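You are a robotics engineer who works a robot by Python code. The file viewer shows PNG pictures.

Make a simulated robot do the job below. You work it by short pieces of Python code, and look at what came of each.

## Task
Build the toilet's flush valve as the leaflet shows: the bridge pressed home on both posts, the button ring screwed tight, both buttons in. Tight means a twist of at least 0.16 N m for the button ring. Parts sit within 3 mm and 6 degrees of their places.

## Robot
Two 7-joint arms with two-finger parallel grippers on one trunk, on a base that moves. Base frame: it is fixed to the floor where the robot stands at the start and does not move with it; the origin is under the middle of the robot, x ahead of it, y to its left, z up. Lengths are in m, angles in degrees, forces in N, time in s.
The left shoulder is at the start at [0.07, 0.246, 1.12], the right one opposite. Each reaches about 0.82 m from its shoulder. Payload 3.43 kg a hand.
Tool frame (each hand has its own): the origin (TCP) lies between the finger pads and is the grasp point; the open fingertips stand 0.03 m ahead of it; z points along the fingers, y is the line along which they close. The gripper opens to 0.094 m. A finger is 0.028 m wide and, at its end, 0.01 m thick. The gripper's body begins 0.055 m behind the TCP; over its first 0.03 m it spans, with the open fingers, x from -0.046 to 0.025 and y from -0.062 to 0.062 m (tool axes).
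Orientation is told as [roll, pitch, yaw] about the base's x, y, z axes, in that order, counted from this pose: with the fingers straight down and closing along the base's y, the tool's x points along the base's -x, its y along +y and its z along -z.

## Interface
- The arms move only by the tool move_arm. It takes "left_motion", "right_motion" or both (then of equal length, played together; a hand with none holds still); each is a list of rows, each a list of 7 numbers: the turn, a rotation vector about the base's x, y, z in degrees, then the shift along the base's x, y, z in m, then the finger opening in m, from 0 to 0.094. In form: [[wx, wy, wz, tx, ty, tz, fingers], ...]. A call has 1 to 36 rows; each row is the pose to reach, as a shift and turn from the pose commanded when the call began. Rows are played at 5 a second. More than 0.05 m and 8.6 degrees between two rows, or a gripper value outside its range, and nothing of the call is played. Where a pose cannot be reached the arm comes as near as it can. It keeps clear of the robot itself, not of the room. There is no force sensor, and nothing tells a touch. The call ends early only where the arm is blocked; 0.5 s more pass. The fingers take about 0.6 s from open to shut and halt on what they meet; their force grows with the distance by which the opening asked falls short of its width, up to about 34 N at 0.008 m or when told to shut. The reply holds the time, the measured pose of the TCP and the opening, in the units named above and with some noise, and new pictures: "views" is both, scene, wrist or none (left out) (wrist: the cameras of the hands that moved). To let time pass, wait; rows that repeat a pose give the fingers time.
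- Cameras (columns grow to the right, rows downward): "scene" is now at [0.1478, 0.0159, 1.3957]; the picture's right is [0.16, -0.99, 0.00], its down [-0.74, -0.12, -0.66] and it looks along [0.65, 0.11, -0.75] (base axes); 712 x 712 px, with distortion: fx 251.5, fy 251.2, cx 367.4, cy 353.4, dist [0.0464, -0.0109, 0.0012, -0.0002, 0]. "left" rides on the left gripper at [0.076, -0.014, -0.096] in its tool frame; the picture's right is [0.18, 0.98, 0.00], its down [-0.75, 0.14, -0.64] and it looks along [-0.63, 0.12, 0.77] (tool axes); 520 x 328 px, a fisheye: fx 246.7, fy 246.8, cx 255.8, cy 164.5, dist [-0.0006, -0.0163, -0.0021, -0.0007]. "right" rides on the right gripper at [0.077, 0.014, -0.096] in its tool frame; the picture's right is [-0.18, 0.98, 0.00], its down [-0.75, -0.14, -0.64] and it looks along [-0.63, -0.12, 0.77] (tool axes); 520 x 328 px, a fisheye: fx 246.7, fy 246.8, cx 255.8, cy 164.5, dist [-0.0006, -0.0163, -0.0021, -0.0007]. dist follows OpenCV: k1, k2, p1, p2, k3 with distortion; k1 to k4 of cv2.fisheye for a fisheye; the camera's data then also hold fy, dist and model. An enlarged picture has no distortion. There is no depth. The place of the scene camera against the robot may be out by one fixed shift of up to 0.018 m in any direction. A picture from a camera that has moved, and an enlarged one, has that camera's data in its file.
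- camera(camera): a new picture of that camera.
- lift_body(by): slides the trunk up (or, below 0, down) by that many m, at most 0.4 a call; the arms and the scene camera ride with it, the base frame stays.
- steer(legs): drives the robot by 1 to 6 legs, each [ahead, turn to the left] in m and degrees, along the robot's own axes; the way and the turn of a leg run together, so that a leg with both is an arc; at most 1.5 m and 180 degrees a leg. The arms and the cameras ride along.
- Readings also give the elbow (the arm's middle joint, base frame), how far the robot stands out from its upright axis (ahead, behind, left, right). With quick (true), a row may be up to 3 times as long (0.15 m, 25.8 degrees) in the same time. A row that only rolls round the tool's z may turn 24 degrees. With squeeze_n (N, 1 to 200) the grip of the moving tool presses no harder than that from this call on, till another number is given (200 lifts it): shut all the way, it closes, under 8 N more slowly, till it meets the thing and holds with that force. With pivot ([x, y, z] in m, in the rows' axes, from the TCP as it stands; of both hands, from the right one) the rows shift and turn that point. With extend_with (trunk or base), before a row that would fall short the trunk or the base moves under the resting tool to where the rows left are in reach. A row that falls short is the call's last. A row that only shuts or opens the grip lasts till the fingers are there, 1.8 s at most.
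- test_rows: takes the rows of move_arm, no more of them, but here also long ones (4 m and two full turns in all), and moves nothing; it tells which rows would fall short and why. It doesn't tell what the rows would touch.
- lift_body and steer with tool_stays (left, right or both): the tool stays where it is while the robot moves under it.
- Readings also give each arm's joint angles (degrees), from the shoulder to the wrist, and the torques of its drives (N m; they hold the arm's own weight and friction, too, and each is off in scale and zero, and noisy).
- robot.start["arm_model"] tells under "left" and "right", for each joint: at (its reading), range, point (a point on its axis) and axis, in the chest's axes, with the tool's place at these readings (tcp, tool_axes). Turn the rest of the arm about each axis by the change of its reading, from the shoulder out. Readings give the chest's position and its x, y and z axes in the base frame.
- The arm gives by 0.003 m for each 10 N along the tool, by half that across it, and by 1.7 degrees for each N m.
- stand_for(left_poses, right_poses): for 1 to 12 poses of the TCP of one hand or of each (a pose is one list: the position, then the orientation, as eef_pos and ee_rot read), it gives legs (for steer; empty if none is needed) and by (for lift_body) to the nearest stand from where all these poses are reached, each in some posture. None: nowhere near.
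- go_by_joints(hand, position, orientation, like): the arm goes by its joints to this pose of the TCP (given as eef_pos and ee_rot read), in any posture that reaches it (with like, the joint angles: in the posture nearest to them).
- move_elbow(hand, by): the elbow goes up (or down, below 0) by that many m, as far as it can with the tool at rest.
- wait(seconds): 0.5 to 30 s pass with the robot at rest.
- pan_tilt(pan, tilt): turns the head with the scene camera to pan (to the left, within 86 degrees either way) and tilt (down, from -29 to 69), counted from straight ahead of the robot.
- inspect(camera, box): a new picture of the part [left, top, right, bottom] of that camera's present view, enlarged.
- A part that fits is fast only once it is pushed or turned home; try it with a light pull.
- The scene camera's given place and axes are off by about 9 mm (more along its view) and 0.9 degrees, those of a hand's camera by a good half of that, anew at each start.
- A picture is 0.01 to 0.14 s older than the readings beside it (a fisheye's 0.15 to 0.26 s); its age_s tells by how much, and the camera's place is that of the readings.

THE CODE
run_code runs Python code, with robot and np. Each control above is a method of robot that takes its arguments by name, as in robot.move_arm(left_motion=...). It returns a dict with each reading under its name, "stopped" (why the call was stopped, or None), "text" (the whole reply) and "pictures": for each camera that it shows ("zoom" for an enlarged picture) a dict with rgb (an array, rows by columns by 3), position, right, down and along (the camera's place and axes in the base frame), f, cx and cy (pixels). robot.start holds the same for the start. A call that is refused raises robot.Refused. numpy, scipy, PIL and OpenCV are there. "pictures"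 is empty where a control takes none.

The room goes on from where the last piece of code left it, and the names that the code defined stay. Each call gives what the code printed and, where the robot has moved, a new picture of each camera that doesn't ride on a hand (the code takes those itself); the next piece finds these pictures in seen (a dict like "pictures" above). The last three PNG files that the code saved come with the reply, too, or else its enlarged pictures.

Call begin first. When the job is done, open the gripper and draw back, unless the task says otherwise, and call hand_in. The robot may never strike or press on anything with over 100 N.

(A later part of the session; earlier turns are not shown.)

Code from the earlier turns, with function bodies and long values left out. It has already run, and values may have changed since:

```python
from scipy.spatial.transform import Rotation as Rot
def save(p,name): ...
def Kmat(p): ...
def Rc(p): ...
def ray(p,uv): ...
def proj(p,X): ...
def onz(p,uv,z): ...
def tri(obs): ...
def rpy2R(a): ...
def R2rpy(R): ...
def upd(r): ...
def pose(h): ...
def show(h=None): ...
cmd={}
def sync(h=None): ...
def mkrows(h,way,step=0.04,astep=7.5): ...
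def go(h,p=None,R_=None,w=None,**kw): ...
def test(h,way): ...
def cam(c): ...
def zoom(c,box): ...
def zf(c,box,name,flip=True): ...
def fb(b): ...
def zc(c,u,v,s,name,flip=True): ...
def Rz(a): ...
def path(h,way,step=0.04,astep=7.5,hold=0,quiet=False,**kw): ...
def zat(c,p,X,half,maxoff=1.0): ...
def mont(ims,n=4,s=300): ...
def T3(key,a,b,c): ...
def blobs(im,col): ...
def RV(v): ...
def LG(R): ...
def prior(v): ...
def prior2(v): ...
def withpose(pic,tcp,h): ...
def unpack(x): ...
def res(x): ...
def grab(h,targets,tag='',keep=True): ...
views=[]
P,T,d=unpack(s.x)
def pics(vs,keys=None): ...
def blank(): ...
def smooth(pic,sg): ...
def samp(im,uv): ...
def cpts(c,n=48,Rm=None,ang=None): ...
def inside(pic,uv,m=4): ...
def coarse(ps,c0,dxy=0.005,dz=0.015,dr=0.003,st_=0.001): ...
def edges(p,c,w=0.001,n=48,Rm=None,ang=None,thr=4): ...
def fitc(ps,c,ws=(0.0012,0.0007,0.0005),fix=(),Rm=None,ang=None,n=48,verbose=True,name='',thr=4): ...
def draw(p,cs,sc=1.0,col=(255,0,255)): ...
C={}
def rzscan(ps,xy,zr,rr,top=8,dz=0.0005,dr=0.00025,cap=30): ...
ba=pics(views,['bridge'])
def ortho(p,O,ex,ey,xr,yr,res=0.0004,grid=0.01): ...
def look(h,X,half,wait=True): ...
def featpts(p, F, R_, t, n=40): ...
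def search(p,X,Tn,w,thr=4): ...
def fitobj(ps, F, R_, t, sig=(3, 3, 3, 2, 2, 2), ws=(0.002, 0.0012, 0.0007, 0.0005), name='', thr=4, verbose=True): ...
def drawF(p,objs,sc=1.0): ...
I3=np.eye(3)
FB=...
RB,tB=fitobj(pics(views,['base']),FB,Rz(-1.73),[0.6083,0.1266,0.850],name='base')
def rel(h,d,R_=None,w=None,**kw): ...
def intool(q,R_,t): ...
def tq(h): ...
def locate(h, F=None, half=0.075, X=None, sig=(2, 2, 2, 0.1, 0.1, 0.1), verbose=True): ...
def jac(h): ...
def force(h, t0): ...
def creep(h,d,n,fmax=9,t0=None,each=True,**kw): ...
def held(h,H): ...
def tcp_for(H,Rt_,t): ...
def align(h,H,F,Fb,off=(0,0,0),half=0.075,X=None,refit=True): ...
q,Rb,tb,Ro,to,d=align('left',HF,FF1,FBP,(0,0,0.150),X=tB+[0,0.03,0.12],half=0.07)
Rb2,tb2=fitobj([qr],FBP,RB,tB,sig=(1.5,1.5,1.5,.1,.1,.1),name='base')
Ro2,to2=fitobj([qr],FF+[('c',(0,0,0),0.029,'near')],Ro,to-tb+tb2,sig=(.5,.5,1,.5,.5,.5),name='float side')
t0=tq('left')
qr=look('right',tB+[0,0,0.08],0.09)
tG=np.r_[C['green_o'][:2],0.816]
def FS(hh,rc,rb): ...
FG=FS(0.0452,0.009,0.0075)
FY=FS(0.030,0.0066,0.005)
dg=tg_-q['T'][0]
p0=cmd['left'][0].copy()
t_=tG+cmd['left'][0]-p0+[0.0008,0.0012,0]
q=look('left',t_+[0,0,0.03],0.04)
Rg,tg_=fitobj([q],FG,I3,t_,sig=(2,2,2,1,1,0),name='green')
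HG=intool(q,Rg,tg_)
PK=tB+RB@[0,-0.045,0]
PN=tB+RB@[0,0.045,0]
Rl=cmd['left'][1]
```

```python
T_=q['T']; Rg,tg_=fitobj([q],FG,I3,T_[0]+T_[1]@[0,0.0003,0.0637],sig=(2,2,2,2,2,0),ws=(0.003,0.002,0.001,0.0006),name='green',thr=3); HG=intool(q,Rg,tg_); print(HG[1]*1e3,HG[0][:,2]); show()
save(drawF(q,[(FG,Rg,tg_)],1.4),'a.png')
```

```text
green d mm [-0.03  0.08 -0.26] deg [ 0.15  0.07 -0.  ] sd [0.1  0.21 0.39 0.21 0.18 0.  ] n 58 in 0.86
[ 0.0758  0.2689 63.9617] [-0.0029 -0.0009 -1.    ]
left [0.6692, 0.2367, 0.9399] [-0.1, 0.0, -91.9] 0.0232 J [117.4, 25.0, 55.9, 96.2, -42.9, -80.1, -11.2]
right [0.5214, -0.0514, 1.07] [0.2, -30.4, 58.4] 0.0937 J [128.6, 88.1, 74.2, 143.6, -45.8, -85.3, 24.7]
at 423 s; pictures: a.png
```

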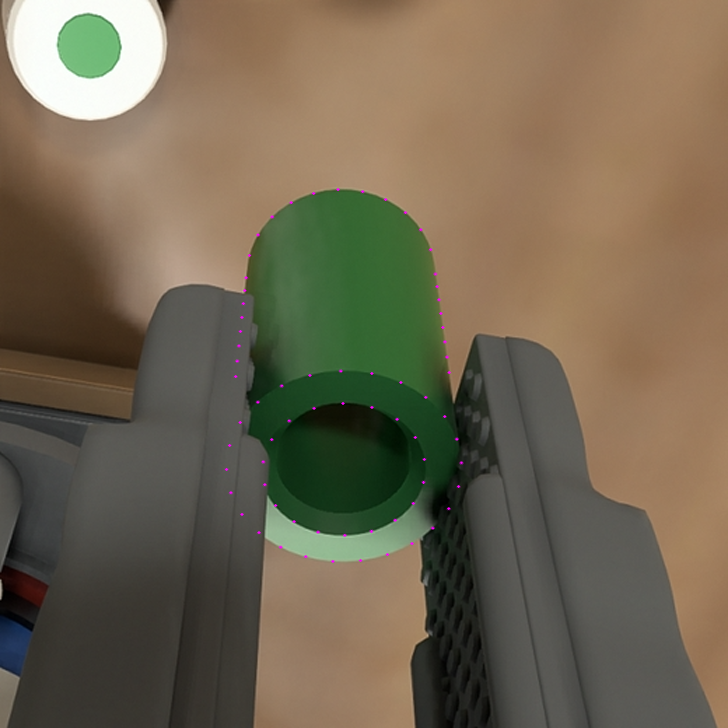

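```python
go('left',[0.669,0.236,1.095],step=0.03); go('left',tcp_for(HG,Rl,[PK[0],PK[1],1.03]),step=0.03); go('left',tcp_for(HG,Rl,[PK[0],PK[1],1.008]),step=0.01)
FBF=[FB[0]]+FB[6:]+[('c',(0,0,0.1025),0.029,'top'),('c',(0,0,0.1308),0.0139,'top'),('c',(0,0,0.1308),0.0113)]
q,Rb,tb,Ro,to,d=align('left',HG,FG,FBF,PK-tB+[0,0,0.150],X=PK+[0,0.03,0.14],half=0.07)
FPK=[('s',(0,-0.045),0.05,0.145,0.007),('c',(0,-0.045,0.15),0.005),('c',(0,0,0.1308),0.0139,'top'),('c',(0,0,0.1025),0.029,'top')]
qr=look('right',PK+[0,0,0.15],0.06); Rb2,tb2=fitobj([qr],FPK,RB,tB,sig=(1,1,1,.1,.1,.1),name='base')
Ro2,to2=fitobj([qr],FG,Ro,to-tb+tb2,sig=(.5,.5,1,.5,.5,0),name='green side'); print((tb2+PK-tB+[0,0,0.15]-to2)*1e3,np.degrees(LG(Ro2@Rb2.T)))
save(np.hstack([drawF(q,[(FBF,Rb,tb),(FG,Ro,to)],1.25),drawF(qr,[(FPK,Rb2,tb2),(FG,Ro2,to2)],1.25)[::-1,::-1]]),'a.png')
```

```text
left at [0.6675 0.2362 1.0935] [-0.1, 0.0, -91.9] w 0.0232 err mm [-1.5  0.2 -1.5] deg [ 0.   0.1 -0.1]
left at [0.607  0.0825 1.0929] [-0.1, 0.0, -91.9] w 0.0232 err mm [ 0.4  0.9 -1.1] deg [ 0.   0.1 -0.1]
left at [0.6058 0.0809 1.0715] [-0.2, 0.0, -91.9] w 0.0232 err mm [-0.8 -0.7 -0.5] deg [ 0.   0.2 -0.1]
base d mm [-0.84 -0.2   0.35] deg [-0.05  0.02  0.06] sd [0.07 0.11 0.28 0.05 0.04 0.07] n 195 in 0.63
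held d mm [-0.09 -0.02 -0.15] deg [-0.01 -0.01  0.  ] sd [0.1  0.18 0.3  0.17 0.16 0.3 ] n 54 in 0.89
target - part mm [-0.31  0.02 -6.71] part tilt [0.06 0.1  1.79]
base d mm [-1.69  0.45  0.17] deg [ 0.06 -0.02 -0.02] sd [0.27 0.4  0.23 0.06 0.08 0.09] n 116 in 0.84
green side d mm [0.09 0.53 0.8 ] deg [-0.03 -0.14  0.  ] sd [0.27 0.4  0.13 0.25 0.28 0.  ] n 54 in 0.61
[-0.4004 -0.5042 -7.513 ] [-0.0792 -0.0039  1.8677]
at 429 s; pictures: scene, a.png
```

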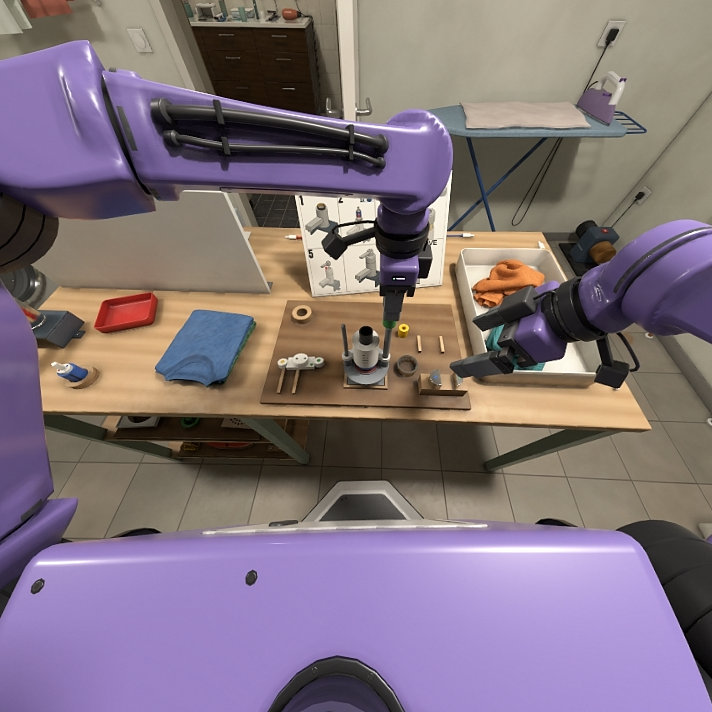

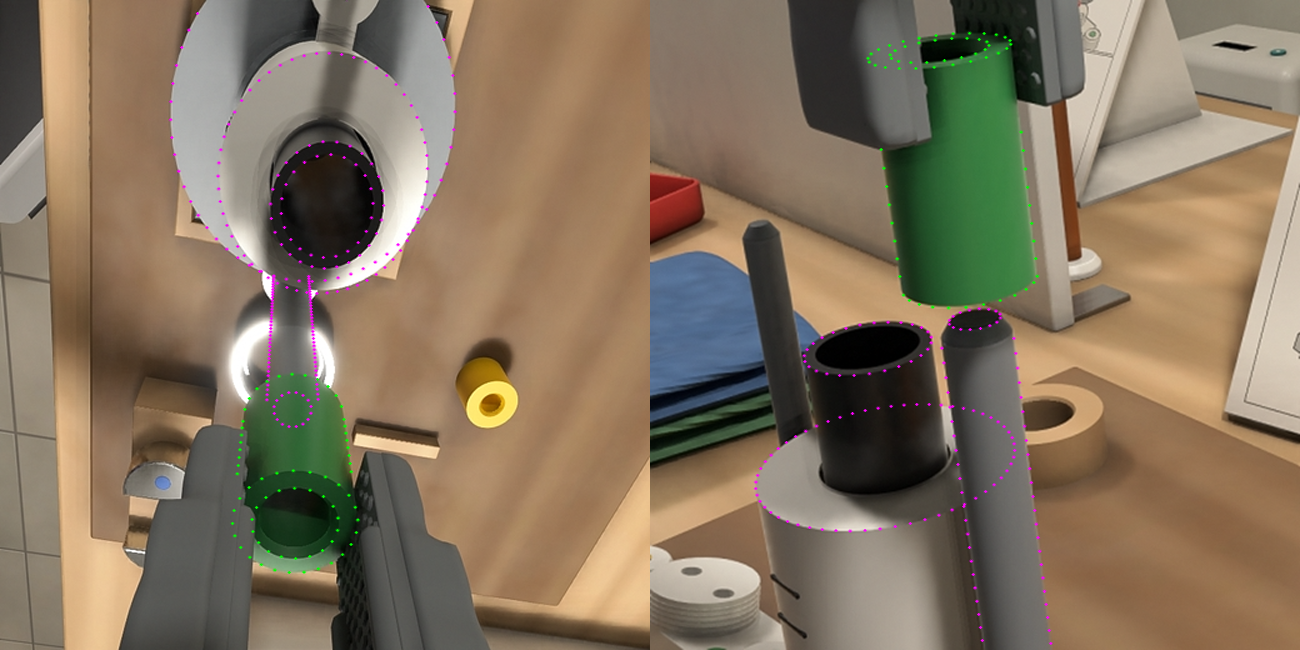

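```python
rel('left',[-0.0002,-0.0001,-0.004],quiet=True,step=0.003); t0=tq('left')
ok=creep('left',[0,0,-0.002],6,fmax=4.5,t0=t0,each=False) and creep('left',[0,0,-0.008],12,fmax=5,t0=t0,each=False) and creep('left',[0,0,-0.0015],8,fmax=3.5,t0=t0)
qr=look('right',PK+[0,0,0.08],0.08); save(drawF(qr,[],1.2)[::-1,::-1].copy(),'a.png')
```

```text
z 1.0560 err [ 0.4  0.1 -1.3] F [0.1 0.  0.3]
 z 0.9600 err [ 0.5  0.6 -1.2] F [-1.1  0.   0.3]
 z 0.9585 err [0.7 0.1 0.6] F [-0.7 -0.   0.4]
 z 0.9570 err [ 0.1  1.8 -0.1] F [-1.2  0.5  0.5]
 z 0.9555 err [-1.  -0.3  0. ] F [-0.7 -0.   0.3]
 z 0.9540 err [-0.4  0.  -0.9] F [-1.7  1.8  1.2]
 z 0.9525 err [-0.6  0.8 -1. ] F [-0.8  0.   0.4]
 z 0.9510 err [-0.4  0.   1.2] F [-1.1  0.4  0.2]
 z 0.9495 err [-0.4  0.   2.7] F [-0.9 -0.3 -0.9]
 z 0.9480 err [-0.5  0.   4.2] F [-0.6 -1.1 -6.4]
 contact
at 446 s; pictures: scene, a.png
```

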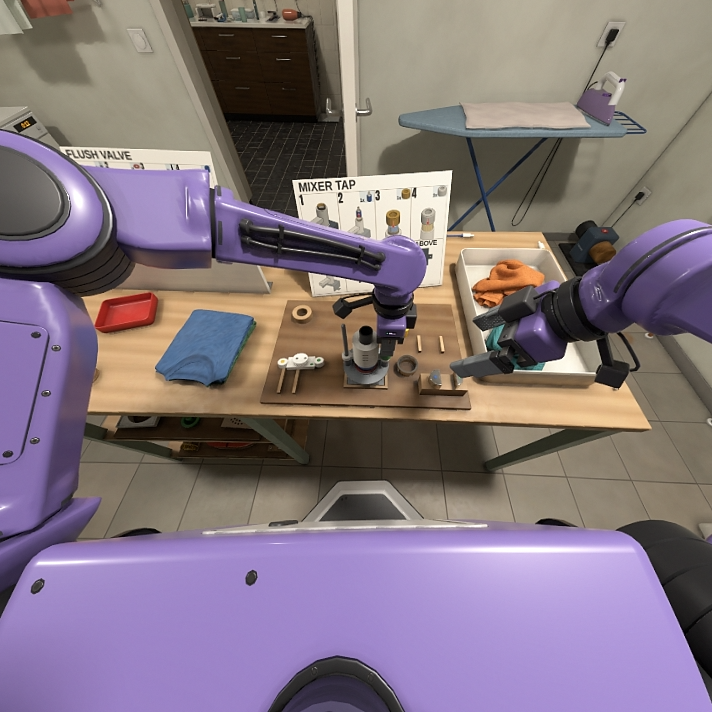

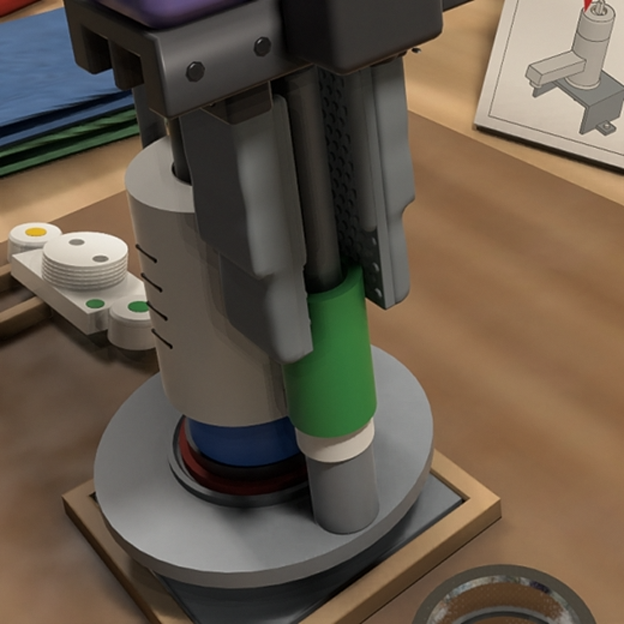

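```python
rel('left',[0,0,0.004],quiet=True); go('left',w=0.036,hold=2); rel('left',[0,0,0.05],step=0.01); rel('left',[0,0,0.07],step=0.03)
go('left',[0.62,0.30,1.10],[0,-10,-80],0.094); go('left',[0.55,0.33,1.07],[0,-32,-65])
tY=np.r_[C['yellow_o'][:2],0.816]
sync('right'); go('right',[0.62,-0.05,1.07],[0,-10,75],0.044); go('right',[tY[0],tY[1],1.03],[0,0,88.2]); go('right',[tY[0],tY[1],0.885],step=0.025)
q=look('right',tY+[0,0,0.02],0.035); Ry,ty=fitobj([q],FY,I3,tY,sig=(2,2,2,0.2,0.2,0),name='yellow'); dg=ty-q['T'][0]; print('yellow rel TCP',dg*1e3); show('right')
save(drawF(q,[(FY,Ry,ty)],1.2),'a.png')
```

```text
left at [0.6063 0.0813 0.9518] [0.0, 0.0, -92.0] w 0.0367 err mm [-0.1 -0.2 -0.2] deg [ 0.   0.  -0.2]
left at [0.6063 0.0822 1.0018] [0.0, 0.0, -92.0] w 0.0367 err mm [-0.1  0.7 -0.2] deg [ 0.   0.  -0.2]
left at [0.6045 0.0816 1.0716] [0.0, -0.1, -92.1] w 0.0367 err mm [-1.9  0.1 -0.4] deg [-0.1  0.  -0.3]
left at [0.6194 0.301  1.1012] [0.0, -10.2, -79.8] w 0.0939 err mm [-0.6  1.   1.2] deg [-0.2 -0.   0.2]
left at [0.5497 0.3311 1.0693] [0.0, -32.4, -64.7] w 0.0939 err mm [-0.3  1.1 -0.7] deg [-0.4 -0.2  0.3]
right at [ 0.6189 -0.0508  1.0716] [-0.2, -10.0, 74.8] w 0.052 err mm [-1.1 -0.8  1.6] deg [-0.1 -0.2 -0.2]
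right at [0.7207 0.0251 1.0301] [-0.3, -0.2, 88.0] w 0.0443 err mm [-0.4  0.1  0.1] deg [ 0.2 -0.3 -0.2]
right at [0.7181 0.0227 0.8848] [-0.3, -0.2, 87.9] w 0.0443 err mm [-3.  -2.3 -0.2] deg [ 0.2 -0.3 -0.3]
yellow d mm [ 0.39  0.94 -0.59] deg [ 0.03 -0.   -0.  ] sd [0.08 0.2  0.37 0.16 0.15 0.  ] n 64 in 1.0
yellow rel TCP [  2.3592   1.8969 -69.7697]
right [0.7181, 0.0231, 0.8851] [-0.3, -0.2, 88.0] 0.0443 J [98.4, 29.5, 68.8, 85.4, -55.6, -87.4, -8.2]
at 460 s; pictures: scene, a.png
```

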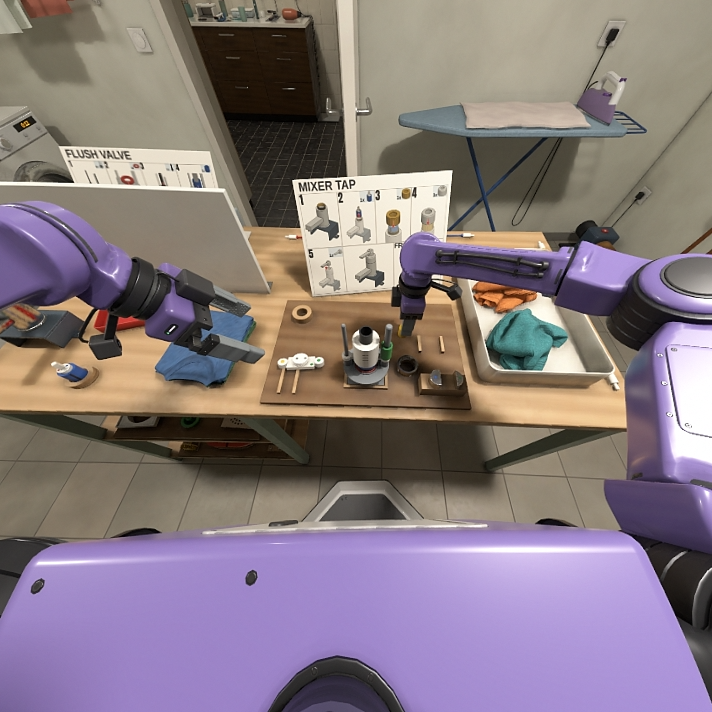

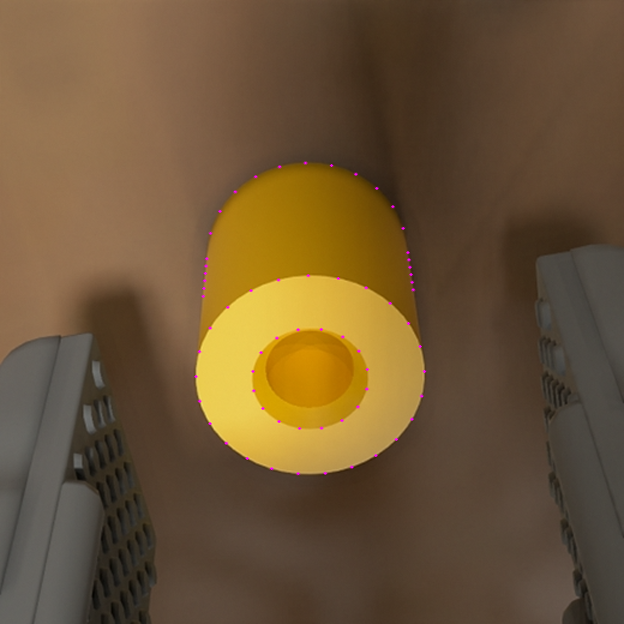

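```python
def center(h,F,R_,t,want,X,half,sig=(2,2,2,0.2,0.2,0),tol=0.0006,n=3,name=''):
    # bring the part's origin to 'want' (world offset from the TCP)
    for i in range(n):
        q=look(h,X,half); Ro,to=fitobj([q],F,R_,t,sig=sig,name=name,verbose=False); d=to-q['T'][0]-np.array(want); print(' off',np.round(d*1e3,2))
        if np.linalg.norm(d)<tol or i==n-1: break
        rel(h,d,quiet=True,step=0.005)
    return q,Ro,to
rel('right',[0.0015,0.0012,-0.0153],step=0.005,w=0.040)
q,Ry,ty=center('right',FY,I3,tY,(-0.0004,0,-0.0545),tY+[0,0,0.02],0.035)
go('right',w=0.0,squeeze_n=20,hold=3)
rel('right',[0,0,0.02],step=0.007); rel('right',[0,0,0.04],step=0.02)
def inhand(h,F,R_,tl,half,up=0.02,sig=(2,2,2,2,2,0),name=''):
    p_,Rt_=cmd[h]; q=look(h,p_+Rt_@np.array(tl)+[0,0,up],half); T_=q['T']
    Ro,to=fitobj([q],F,R_,T_[0]+T_[1]@np.array(tl),sig=sig,ws=(0.003,0.002,0.001,0.0006),name=name,thr=3); H=intool(q,Ro,to); print('in tool',H[1]*1e3,H[0][:,2]); return H,q,Ro,to
HY,q,Ry,ty=inhand('right',FY,I3,(0,0.0004,0.0545),0.035,name='yellow')
Rr=cmd['right'][1]
go('right',[0.72,0.03,1.09],step=0.03); go('right',tcp_for(HY,Rr,[PN[0],PN[1],1.03]),step=0.03); go('right',tcp_for(HY,Rr,[PN[0],PN[1],1.008]),step=0.01)
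q,Rb,tb,Ro,to,d=align('right',HY,FY,FBF,PN-tB+[0,0,0.150],X=PN+[0,-0.03,0.14],half=0.07)
FPN=[('s',(0,0.045),0.05,0.145,0.0045),('c',(0,0.045,0.15),0.0025),('c',(0,0,0.1308),0.0139,'top'),('c',(0,0,0.1025),0.029,'top')]
qr=look('left',PN+[0,0,0.15],0.06); Rb2,tb2=fitobj([qr],FPN,RB,tB,sig=(1,1,1,.1,.1,.1),name='base')
Ro2,to2=fitobj([qr],FY,Ro,to-tb+tb2,sig=(.5,.5,1,.5,.5,0),name='yellow side'); print((tb2+PN-tB+[0,0,0.15]-to2)*1e3,np.degrees(LG(Ro2@Rb2.T)))
save(np.hstack([drawF(q,[(FBF,Rb,tb),(FY,Ro,to)],1.25),drawF(qr,[(FPN,Rb2,tb2),(FY,Ro2,to2)],1.25)[::-1,::-1]]),'a.png')
```

```text
right at [0.7222 0.0243 0.8696] [-0.2, -0.2, 88.0] w 0.0404 err mm [-0.4 -1.9 -0.1] deg [ 0.2 -0.2 -0.2]
 off [-0.51 -0.16 -0.68]
 off [-0.63  0.8   0.42]
 off [ 1.03 -0.57 -0.17]
right at [0.7202 0.0253 0.8695] [-0.2, -0.2, 87.9] w 0.0246 err mm [-1.3 -1.5  0.1] deg [ 0.2 -0.2 -0.3]
right at [0.7192 0.0247 0.8898] [-0.3, -0.2, 87.9] w 0.0246 err mm [-2.3 -2.1  0.4] deg [ 0.2 -0.3 -0.3]
right at [0.7194 0.0244 0.9285] [-0.2, -0.2, 88.0] w 0.0246 err mm [-2.1 -2.4 -0.9] deg [ 0.2 -0.2 -0.2]
yellow d mm [-0.6  -0.99  0.01] deg [-0.16  0.96 -0.  ] sd [0.09 0.21 0.37 0.27 0.22 0.  ] n 63 in 0.86
in tool [ 1.0064  0.9642 54.4829] [-0.0067 -0.0198 -0.9998]
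right at [0.7191 0.0288 1.0908] [-0.2, -0.2, 87.9] w 0.0246 err mm [-0.9 -1.2  0.8] deg [ 0.2 -0.2 -0.3]
right at [0.6087 0.1711 1.0862] [-0.3, -0.2, 87.9] w 0.0246 err mm [-2.  -1.5  1.7] deg [ 0.2 -0.3 -0.3]
right at [0.6091 0.1714 1.0629] [-0.2, -0.2, 88.0] w 0.0246 err mm [-1.6 -1.2  0.4] deg [ 0.2 -0.2 -0.2]
base d mm [0.22 1.17 0.45] deg [-0.08 -0.09 -0.18] sd [0.07 0.09 0.19 0.04 0.04 0.07] n 244 in 0.69
held d mm [ 0.08  0.01 -0.15] deg [-0.  0.  0.] sd [0.09 0.18 0.3  0.2  0.19 0.3 ] n 63 in 0.83
target - part mm [ 0.99  1.42 -7.85] part tilt [-0.11  0.99  1.98]
base d mm [-0.45  0.48 -0.68] deg [ 0.04 -0.01  0.01] sd [0.26 0.52 0.26 0.08 0.08 0.08] n 123 in 0.48
yellow side d mm [-0.11 -0.3   0.24] deg [0.09 0.06 0.  ] sd [0.23 0.43 0.15 0.4  0.41 0.  ] n 39 in 0.62
[ 1.1026  1.7152 -8.0879] [-0.1382  0.97    1.7928]
at 475 s; pictures: scene, a.png
```

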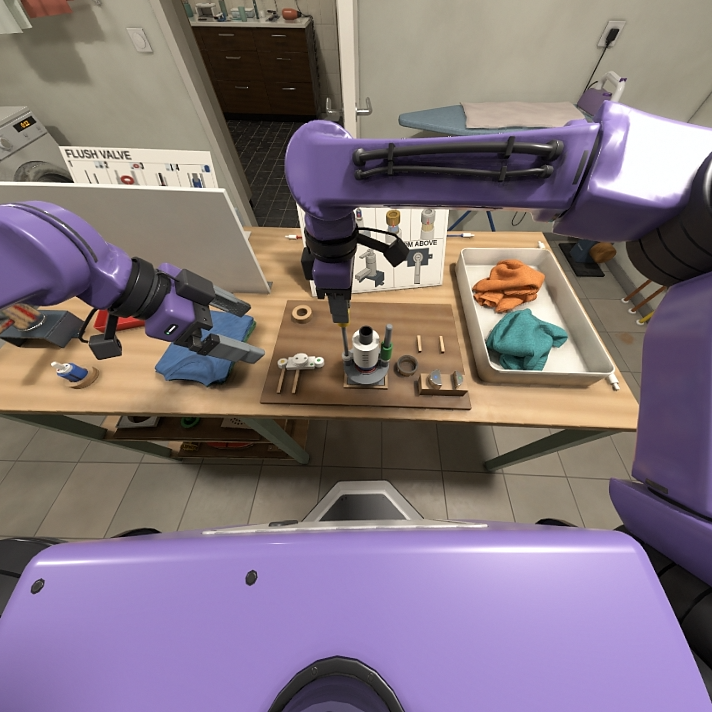

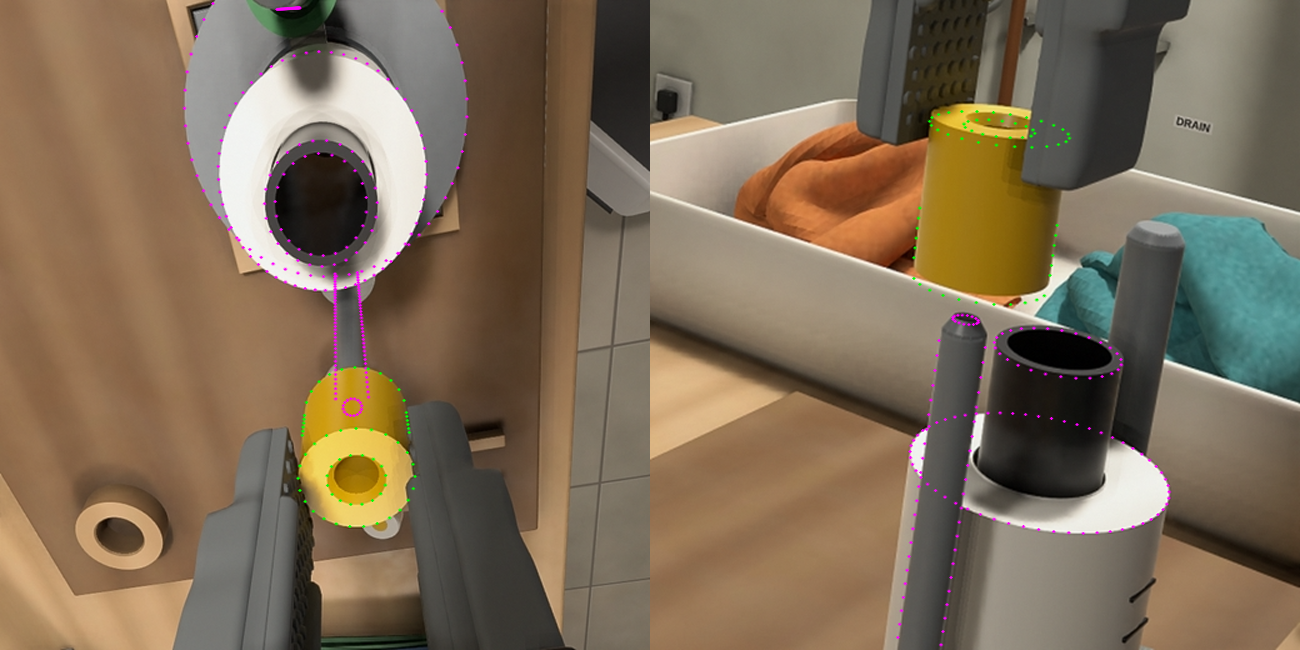

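```python
cmd['right']=(cmd['right'][0]+[-0.0017,-0.0016,0.0003],cmd['right'][1])
def fixpart(h,H,d,drot=(0,0,0),**kw):
    p_,R_=cmd[h]; o=p_+R_@H[1]; Rn=RV(np.radians(drot))@R_; return go(h,o+np.array(d)-Rn@H[1],Rn,quiet=True,**kw)
fixpart('right',HY,[0.001,0.0015,-0.004],(0.1,-0.9,0))
q,Rb,tb,Ro,to,d=align('right',HY,FY,FBF,PN-tB+[0,0,0.150],X=PN+[0,-0.03,0.14],half=0.07)
rel('right',[d[0],d[1],-0.001],quiet=True); t0=tq('right')
ok=creep('right',[0,0,-0.002],5,fmax=4,t0=t0) 
n_=int((cmd['right'][0][2]-0.953)/0.008)
ok=ok and creep('right',[0,0,-0.008],n_,fmax=4.5,t0=t0,each=False)
n_=int(round((cmd['right'][0][2]-0.9468)/0.0015))
ok=ok and creep('right',[0,0,-0.0015],n_,fmax=3.5,t0=t0)
qr=look('left',PN+[0,0,0.09],0.085); save(drawF(qr,[],1.2)[::-1,::-1].copy(),'a.png')
```

```text
base d mm [-0.57  0.73 -0.1 ] deg [ 0.01 -0.06 -0.15] sd [0.08 0.14 0.27 0.06 0.04 0.07] n 201 in 0.68
held d mm [ 0.07 -0.02 -0.08] deg [0.03 0.01 0.  ] sd [0.1  0.18 0.31 0.2  0.2  0.3 ] n 63 in 0.79
target - part mm [ 0.39 -0.55 -4.29] part tilt [-0.16  0.03  1.94]
 z 1.0558 err [1.3 0.9 0.7] F [ 0.2  0.7 -1. ]
 z 1.0538 err [ 0.6 -0.6  1.7] F [ 0.   0.4 -0.5]
 z 1.0518 err [0.1 0.2 0.3] F [-0.3  0.2  0.3]
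 z 1.0498 err [0.2 0.6 0.8] F [ 0.   0.6 -0.7]
 z 1.0478 err [ 0.8 -0.  -0.3] F [-0.1  0.5 -0.7]
 z 0.9598 err [0.9 1.3 0. ] F [-0.8 -0.3  1.5]
 z 0.9583 err [0.1 0.9 0. ] F [-0.5  0.6  0.1]
 z 0.9568 err [-0.   0.9 -0.7] F [-0.7 -0.   0.7]
 z 0.9553 err [1.2 0.1 1.6] F [-0.6  0.5  0.1]
 z 0.9538 err [-0.1  0.2  0.8] F [-0.8  0.8 -0.2]
 z 0.9523 err [0.6 0.7 0.1] F [-1.2 -0.3  0.9]
 z 0.9508 err [ 0.2 -0.9  0.7] F [-0.6  0.8 -0.1]
 z 0.9493 err [ 0.8 -0.   1.5] F [-0.6  0.7 -0.2]
 z 0.9478 err [ 1.2  0.1 -0.9] F [-0.7  0.7 -0.3]
 z 0.9463 err [ 1.6  0.8 -0.4] F [-0.7  0.7  0.1]
at 494 s; pictures: scene, a.png
```

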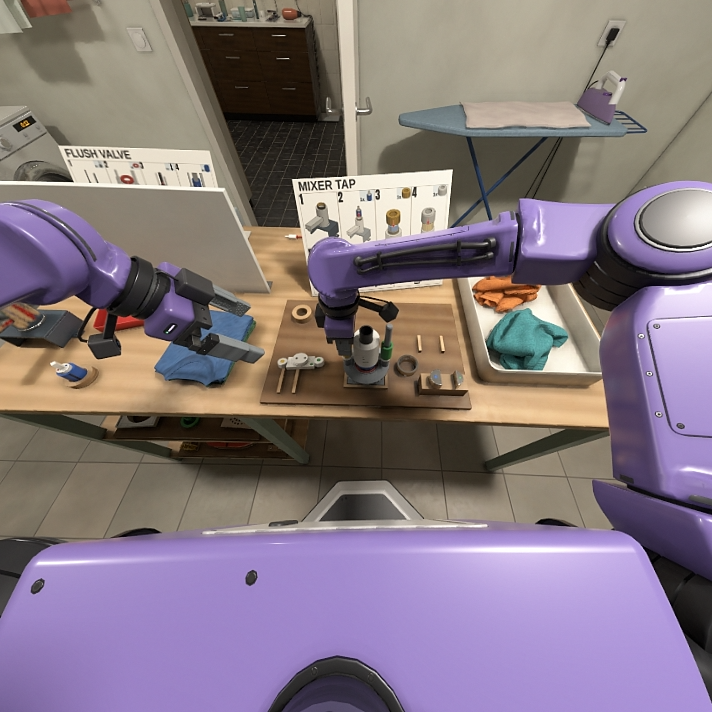

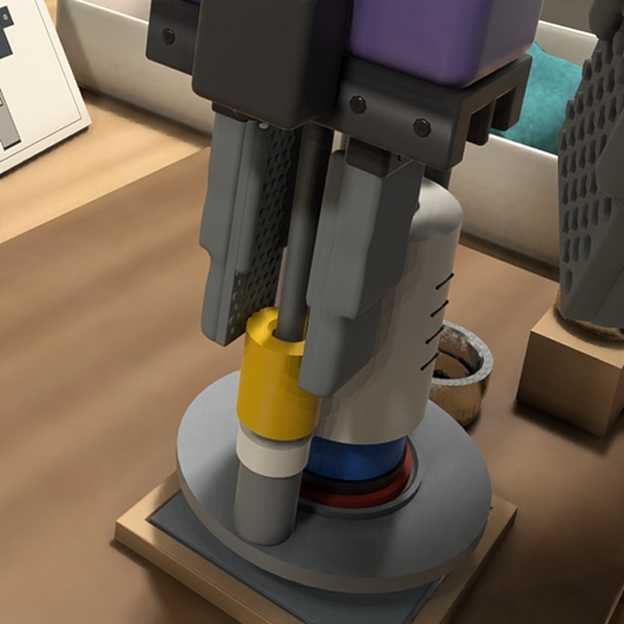

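```python
go('right',w=0.035,hold=2); rel('right',[0,0,0.05],step=0.01); rel('right',[0,0,0.08],step=0.03)
go('right',[0.58,-0.08,1.08],[0,-20,70],0.094)
qa=look('left',tB+[0,0,0.07],0.10)
BC=(P['bg']+P['by'])/2
test('left',[([0.55,0.33,1.0],[0,-30,-10],None),([0.54,0.30,0.90],[0,-30,0],None)])
save(drawF(qa,[],1.3)[::-1,::-1].copy(),'a.png')
# top view of the bridge from the stored views, with a mm grid in its own axes
dv=P['by']-P['bg']; ey=dv/np.linalg.norm(dv); ex=np.cross(ey,[0,0,1]); ex/=np.linalg.norm(ex); ez=np.cross(ex,ey); RBr=np.array([ex,ey,ez]).T; print(RBr,BC,np.linalg.norm(dv))
ims=[ortho(p_,BC,ey,-ex,(-0.065,0.065),(-0.03,0.03),res=0.0002,grid=0.005) for p_ in pics([views[4],views[15],views[26],views[24]],['bridge'])]
save(np.vstack([np.hstack(ims[:2]),np.hstack(ims[2:])]),'b.png')
```

```text
right at [0.6112 0.1728 0.9456] [-1.2, -0.2, 88.0] w 0.0345 err mm [ 1.7  1.  -0.7] deg [ 0.1 -0.3 -0.2]
right at [0.6099 0.1742 0.9968] [-1.2, -0.3, 87.9] w 0.0345 err mm [0.4 2.4 0.5] deg [ 0.2 -0.3 -0.3]
right at [0.6104 0.1726 1.0764] [-1.2, -0.3, 88.0] w 0.0345 err mm [0.9 0.8 0.1] deg [ 0.2 -0.3 -0.2]
right at [ 0.5799 -0.081   1.0779] [-0.2, -20.2, 70.1] w 0.0935 err mm [-0.1 -1.  -2.1] deg [ 0.1 -0.2  0. ]
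7 left hand would fall short: row 3, 4, 5, 6, 7 (row 3: joint 4 at its end (1 is at the shoulder); short by 0.009 m and 6.0 degrees; the last pose is in reach with the trunk moved by 0.05 m; with extend_with the robot looks for a place from which the rows are in reach)
[[ 0.9985 -0.0544  0.0013]
 [ 0.0545  0.9982 -0.0236]
 [-0.      0.0236  0.9997]] [0.6242 0.2924 0.8342] 0.08979886800297064
at 500 s; pictures: scene, a.png, b.png
```

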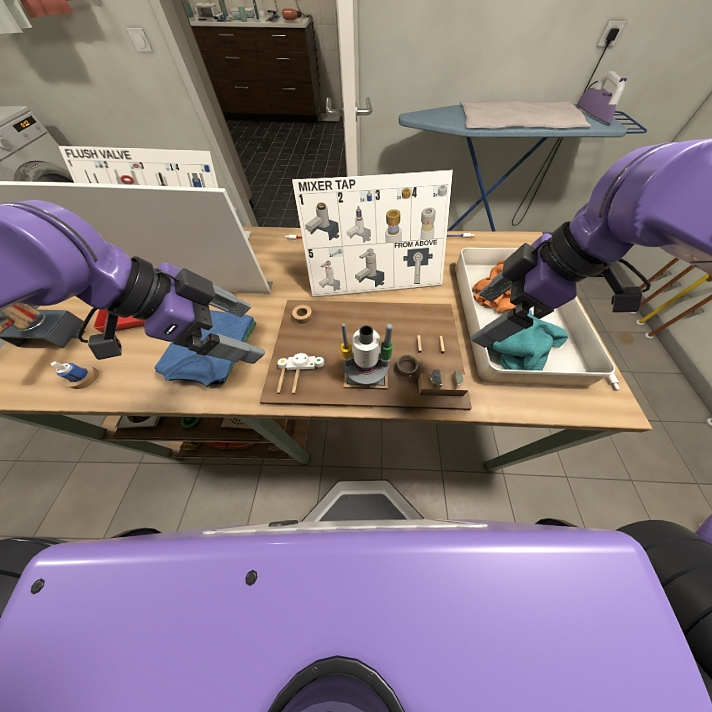

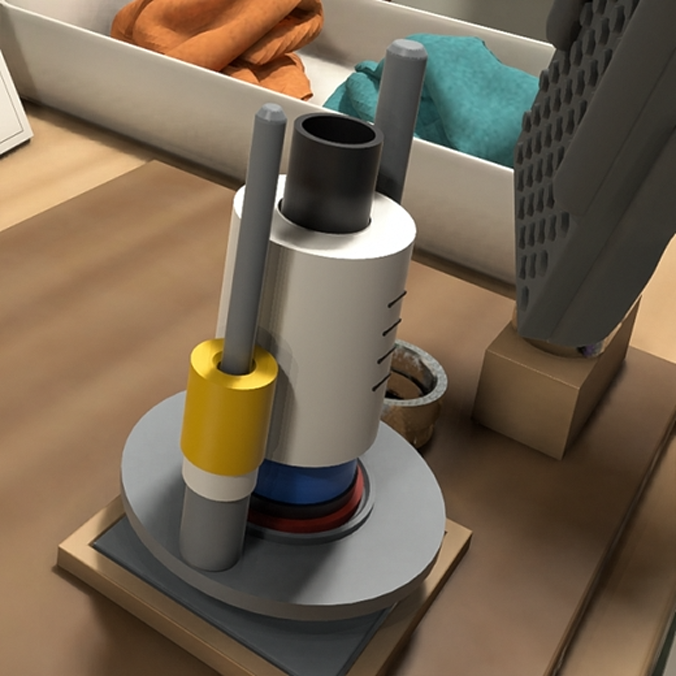

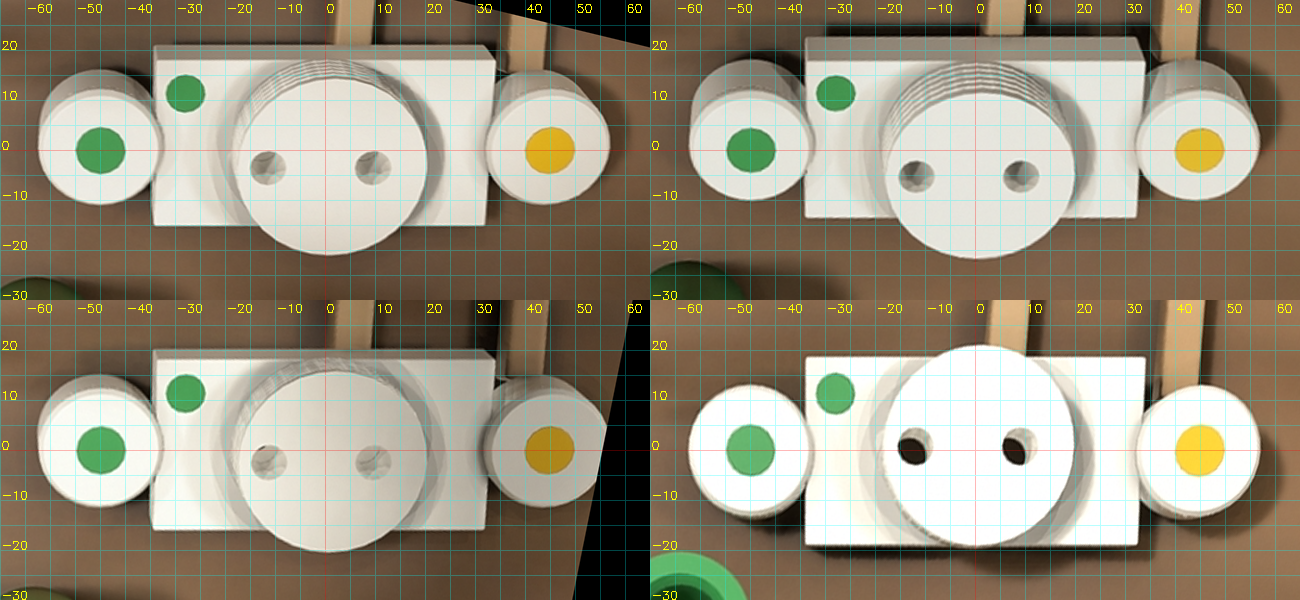

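```python
vp=pics([views[4],views[15],views[26],views[24]],['bridge'])
def tri_o(pts):
    ob=[]
    for p_,(u,v_),(ou,ov) in zip(vp,pts,[(0,0),(650,0),(0,300),(650,300)]):
        X=BC+(-0.065+(u-ou)*0.0002)*ey+(0.03-(v_-ov)*0.0002)*(-ex); ob.append((p_,proj(p_,X)))
    return tri(ob)
cs={}
for n_,pts in {'Fg':[(153,59),(806,59),(153,359),(806,357)],'Fy':[(496,60),(1145,61),(496,360),(1146,358)],'By':[(486,225),(1137,217),(486,529),(1138,545)],'Bg':[(153,225),(806,217),(151,529),(805,545)],
   'hg':[(268,168),(916,176),(268,463),(915,446)],'hy':[(373,168),(1021,176),(373,463),(1020,446)]}.items():
    cs[n_],e=tri_o(pts); print(n_,cs[n_],e)
ex2=(cs['By']+cs['Bg']-cs['Fy']-cs['Fg'])/2; print(np.linalg.norm(ex2)); ex2-=ey*(ex2@ey); ex2/=np.linalg.norm(ex2); RBr=np.array([ex2,ey,np.cross(ex2,ey)]).T; print(RBr,Rot.from_matrix(RBr).as_euler('xyz',degrees=True))
for n_,X in {**cs,**{k_:P[k_] for k_ in('bg','bp','by')}}.items(): print(n_,np.round(RBr.T@(X-BC)*1e3,1))
go('left',[0.62,0.42,1.02],[0,-20,-80]); go('left',[0.63,0.44,0.90],[0,-28,-90])
qa=look('left',BC,0.05); save(drawF(qa,[],1.6)[::-1,::-1].copy(),'a.png')
```

```text
Fg [0.6078 0.2573 0.8339] [0.3099 0.3104 0.3338 0.3364]
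Fy [0.6043 0.3253 0.8359] [0.0438 0.1309 0.0617 0.0856]
By [0.6388 0.3275 0.8269] [0.1028 0.1062 0.1764 0.1124]
Bg [0.6425 0.2596 0.8252] [0.0813 0.3148 0.2634 0.0543]
hg [0.6271 0.2798 0.8424] [0.0988 0.0874 0.1175 0.063 ]
hy [0.626  0.3003 0.8429] [0.0624 0.0879 0.1006 0.06  ]
0.03574102676837093
[[ 0.9673 -0.0544  0.2478]
 [ 0.0586  0.9982 -0.0094]
 [-0.2469  0.0236  0.9688]] [ 1.3948 14.2929  3.4662]
Fg [-17.8 -34.1  -4.1]
Fy [-17.7  34.   -3.6]
By [18.  34.1 -3.8]
Bg [ 18.  -33.9  -3.9]
hg [  0.1 -12.5   8.7]
hy [0.1 8.  8.7]
bg [ -0.  -44.9  -0. ]
bp [-11.  -27.9  -2.9]
by [-0.  44.9 -0. ]
left at [0.6188 0.42   1.0193] [-0.1, -20.1, -80.3] w 0.0939 err mm [-1.2  0.  -0.7] deg [-0.1  0.1 -0.3]
left at [0.6283 0.4409 0.9011] [0.0, -28.1, -89.8] w 0.0939 err mm [-1.7  0.9  1.1] deg [-0.1 -0.   0.2]
at 504 s; pictures: scene, a.png
```

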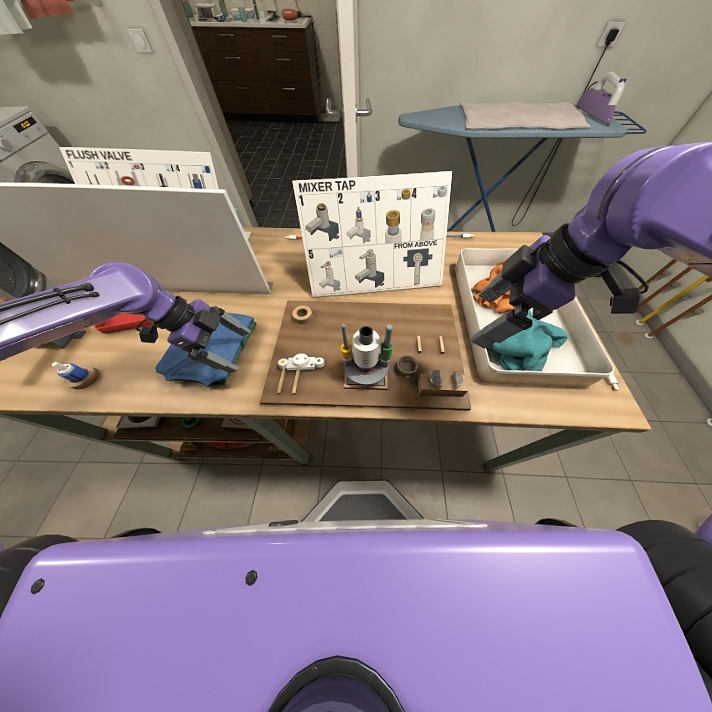

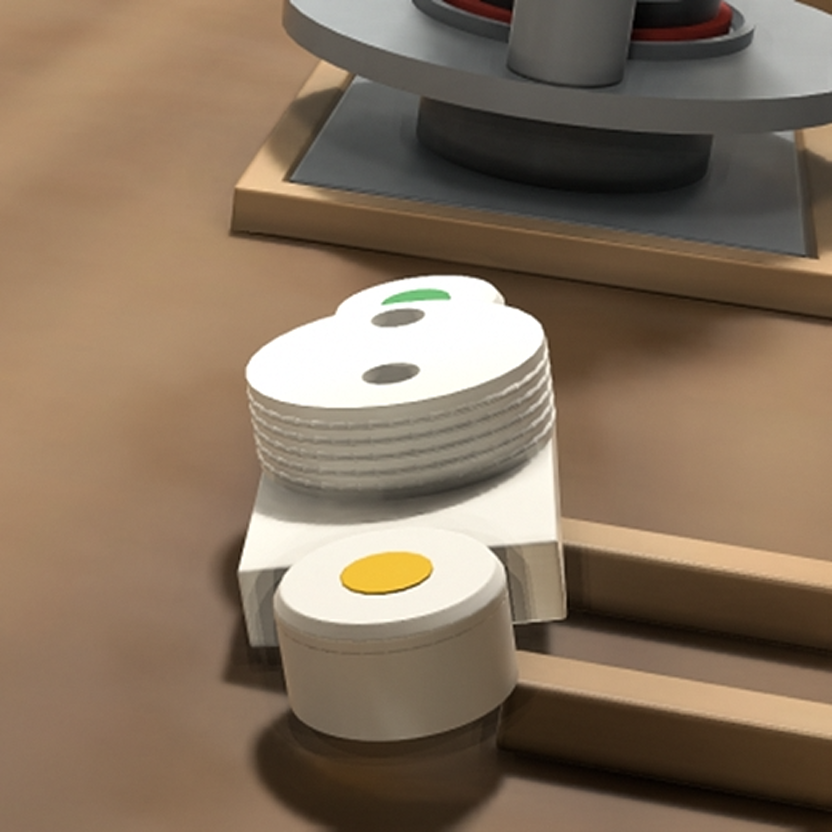

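```python
def inframe(p,R_,t):
    q=dict(p); q['position']=R_.T@(p['position']-t)
    for k_ in('right','down','along'): q[k_]=R_.T@p[k_]
    return q
bl=[inframe(p_,RBr,BC) for p_ in ba]
rzscan(bl,(0,0.045),(-0.02,0.003),(0.003,0.015),6); rzscan(bl,(0,-0.045),(-0.02,0.003),(0.003,0.015),6); rzscan(bl,(0,0),(-0.006,0.012),(0.015,0.022),4)
for c0 in([0,0,0.0087,0.0183],[0,-0.0125,0.0087,0.0035],[0,0.008,0.0087,0.0035],[0,0.045,0,0.0049],[0,-0.045,0,0.0049],[-0.011,-0.028,-0.003,0.0038]): fitc(bl,c0,n=24)
q_=inframe(qa,RBr,BC)
save(np.hstack([ortho(q_,[0,0.034,0],[-1,0,0],[0,0,1],(-0.03,0.03),(-0.025,0.02),res=0.0001,grid=0.005),ortho(q_,[0,0.057,0],[-1,0,0],[0,0,1],(-0.03,0.03),(-0.025,0.02),res=0.0001,grid=0.005)]),'a.png')
```

```text
(z,r,score): [((-0.5), (5.25), 13.7), ((-1.5), (12.5), 11.4), ((-13.0), (12.75), 2.7), ((2.5), (9.25), 2.4), ((-5.5), (8.5), 1.5), ((-7.5), (12.75), 1.2)]
  (z,r,score): [((0.0), (5.25), 14.3), ((0.0), (11.5), 9.8), ((-2.0), (12.25), 9.1), ((-13.5), (12.5), 6.5), ((-5.5), (10.5), 1.3), ((-6.5), (8.25), 0.8)]
  (z,r,score): [((9.0), (18.25), 13.4), ((-2.0), (18.25), 2.0), ((1.0), (19.0), 1.7), ((11.5), (16.25), 1.1)]
 [ 0.1  0.   8.8 18.4] views 26 med 0.05 in 0.94
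 [  0.  -12.5   8.8   3.5] views 25 med 0.04 in 0.98
 [0.  8.  8.8 3.5] views 25 med 0.04 in 0.97
 [ 0.1 44.9 -0.1  5. ] views 23 med 0.07 in 0.94
 [  0.  -44.9  -0.    4.9] views 25 med 0.04 in 0.98
 [-11.  -27.9  -3.    4. ] views 25 med 0.04 in 0.99
at 504 s; pictures: a.png
```

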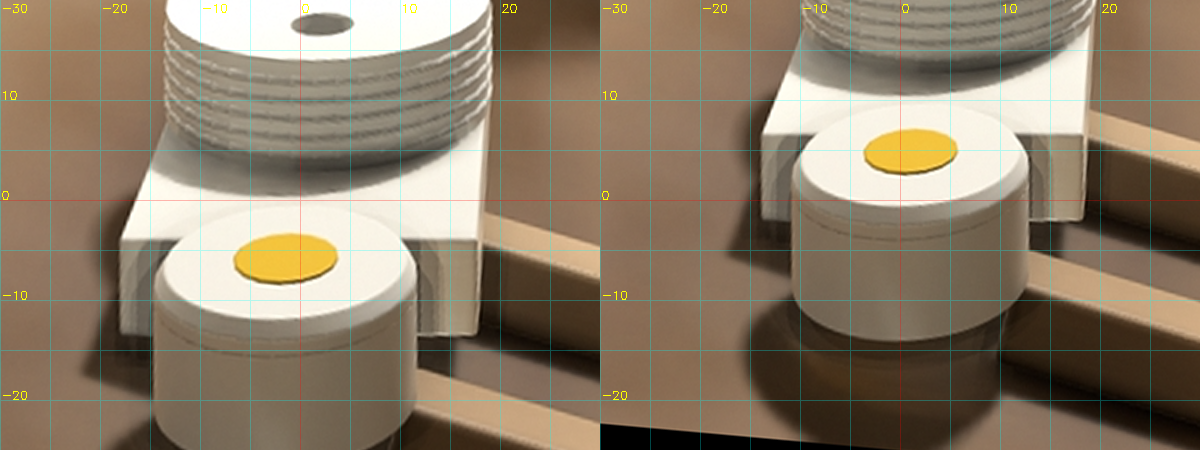

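```python
FR=[('c',(0,0,0.0088),0.0184),('c',(0,-0.0125,0.0088),0.0035),('c',(0,0.008,0.0088),0.0035),('c',(0,0.045,0),0.005),('c',(0,-0.045,0),0.005),('c',(-0.011,-0.028,-0.003),0.004),
    ('c',(0,0.045,-0.0016),0.0124,'near'),('c',(0,-0.045,-0.0016),0.0124,'near')]
RBr,BC=fitobj(ba,FR,RBr,BC,sig=(1,1,1,1,1,1),name='bridge')
Rg_=np.array([RBr[:,1],RBr[:,0],-RBr[:,2]]).T; print(R2rpy(Rg_)); zb=RBr[:,2]
go('left',[0.63,0.42,0.98],None,0.052); go('left',BC+zb*0.13,Rg_); go('left',BC+zb*0.048,step=0.02); show('left')
q=look('left',BC,0.065); Ro,to=fitobj([q],FR,RBr,BC,sig=(2,2,2,.3,.3,.3),name='bridge'); H_=intool(q,Ro,to); print(H_[1]*1e3,H_[0])
save(drawF(q,[(FR,Ro,to)],1.4),'a.png')
```

```text
bridge d mm [ 0.04  0.02 -0.05] deg [-0.2   0.15 -0.04] sd [0.01 0.01 0.02 0.03 0.06 0.02] n 3438 in 0.9
[-14.4529   1.1637 -86.9198]
left at [0.63   0.4194 0.9805] [0.3, -27.9, -90.4] w 0.0642 err mm [ 0.  -0.6  0.5] deg [ 0.1 -0.3 -0.3]
left at [0.6573 0.2927 0.9591] [-14.5, 1.2, -86.7] w 0.0521 err mm [ 0.5  1.1 -1. ] deg [0.  0.  0.2]
left at [0.6381 0.2927 0.879 ] [-14.4, 1.0, -86.7] w 0.0521 err mm [ 1.9  0.6 -1.7] deg [-0.2 -0.1  0.2]
left [0.6381, 0.2927, 0.879] [-14.4, 1.0, -86.7] 0.0521 J [114.9, 27.3, 45.7, 94.8, -32.1, -80.6, -17.9]
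bridge d mm [ 0.96 -0.81 -0.29] deg [ 0.13 -0.02 -0.12] sd [0.04 0.1  0.18 0.14 0.23 0.07] n 133 in 0.95
[-1.3566  0.2988 47.4325] [[-0.0038  1.     -0.0074]
 [ 1.      0.0038  0.0012]
 [ 0.0012 -0.0074 -1.    ]]
at 509 s; pictures: scene, a.png
```

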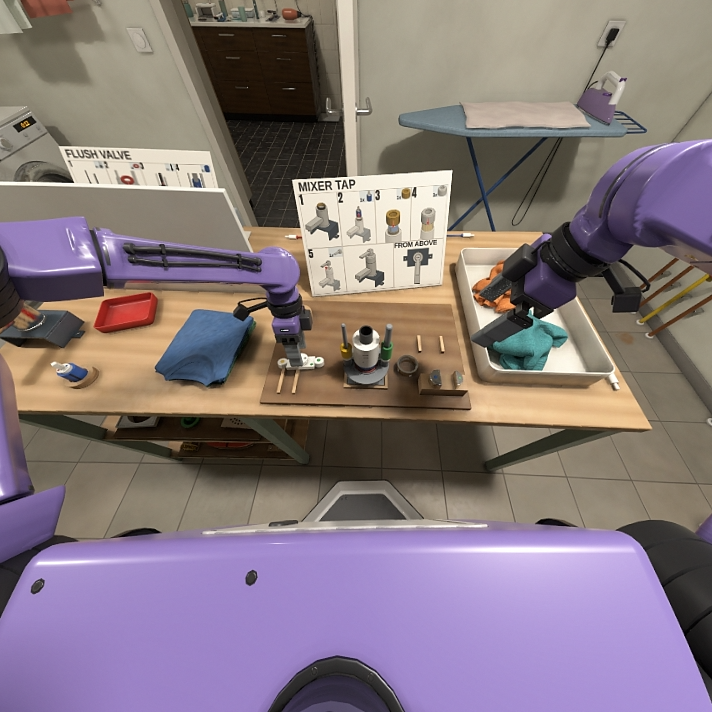

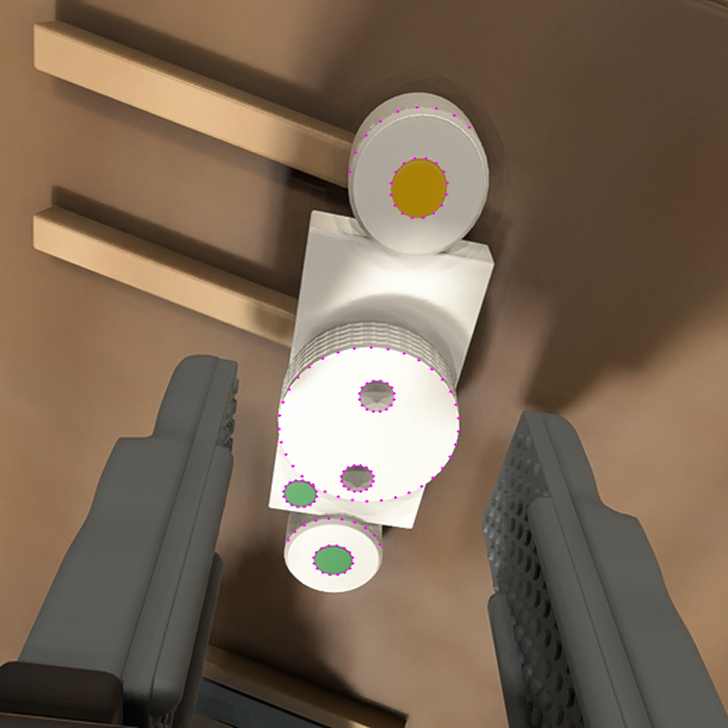

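```python
Rl=cmd['left'][1]
rel('left',Rl@[-0.0013,0,0.020],step=0.007,w=0.045); t0=tq('left')
creep('left',Rl@[0,0,0.0018],3,fmax=3.5,t0=t0)
go('left',w=0.0,squeeze_n=34,hold=3)
rel('left',zb*0.015,step=0.005); rel('left',[0,0,0.05],step=0.02)
go('left',[0.63,0.29,0.98],[0,0,-91.8])
HR,q,Ro,to=inhand('left',FR,RB,(0,0.0003,0.022),0.065,up=0,sig=(2,2,2,2,2,2),name='bridge'); print(HR[0])
save(drawF(q,[(FR,Ro,to)],1.4),'a.png')
```

```text
left at [0.6315 0.2911 0.8607] [-14.5, 1.0, -86.7] w 0.0449 err mm [ 0.2  0.2 -0.6] deg [-0.2  0.   0.2]
 z 0.8595 err [ 1.7 -0.1 -0. ] F [ 0.5 -0.1 -0.6]
 z 0.8578 err [ 1.5  1.4 -0.2] F [-0.3  0.2  0.6]
 z 0.8560 err [ 1.1 -0.3 -0.9] F [ 0.4  0.  -0.5]
left at [0.6306 0.2904 0.8553] [-14.5, 1.0, -86.7] w 0.0353 err mm [ 0.6 -0.6 -0.7] deg [-0.2  0.   0.2]
left at [0.6334 0.2914 0.8699] [-14.5, 1.0, -86.6] w 0.0353 err mm [-0.3  0.5 -0.7] deg [-0.2  0.   0.3]
left at [0.6343 0.2914 0.9197] [-14.4, 1.0, -86.7] w 0.0353 err mm [ 0.6  0.5 -0.9] deg [-0.2 -0.1  0.2]
left at [0.63   0.2889 0.979 ] [-0.2, -0.1, -91.9] w 0.0353 err mm [ 0.  -1.1 -1. ] deg [-0.1  0.2 -0.1]
bridge d mm [-0.26  1.02 -0.76] deg [ 0.29 -0.46 -0.42] sd [0.06 0.12 0.19 0.17 0.41 0.08] n 120 in 0.88
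in tool [ 1.0151  0.012  22.7586] [-0.009  -0.0121 -0.9999]
[[-0.0059  0.9999 -0.009 ]
 [ 0.9999  0.0058 -0.0121]
 [-0.012  -0.0091 -0.9999]]
at 518 s; pictures: scene, a.png
```

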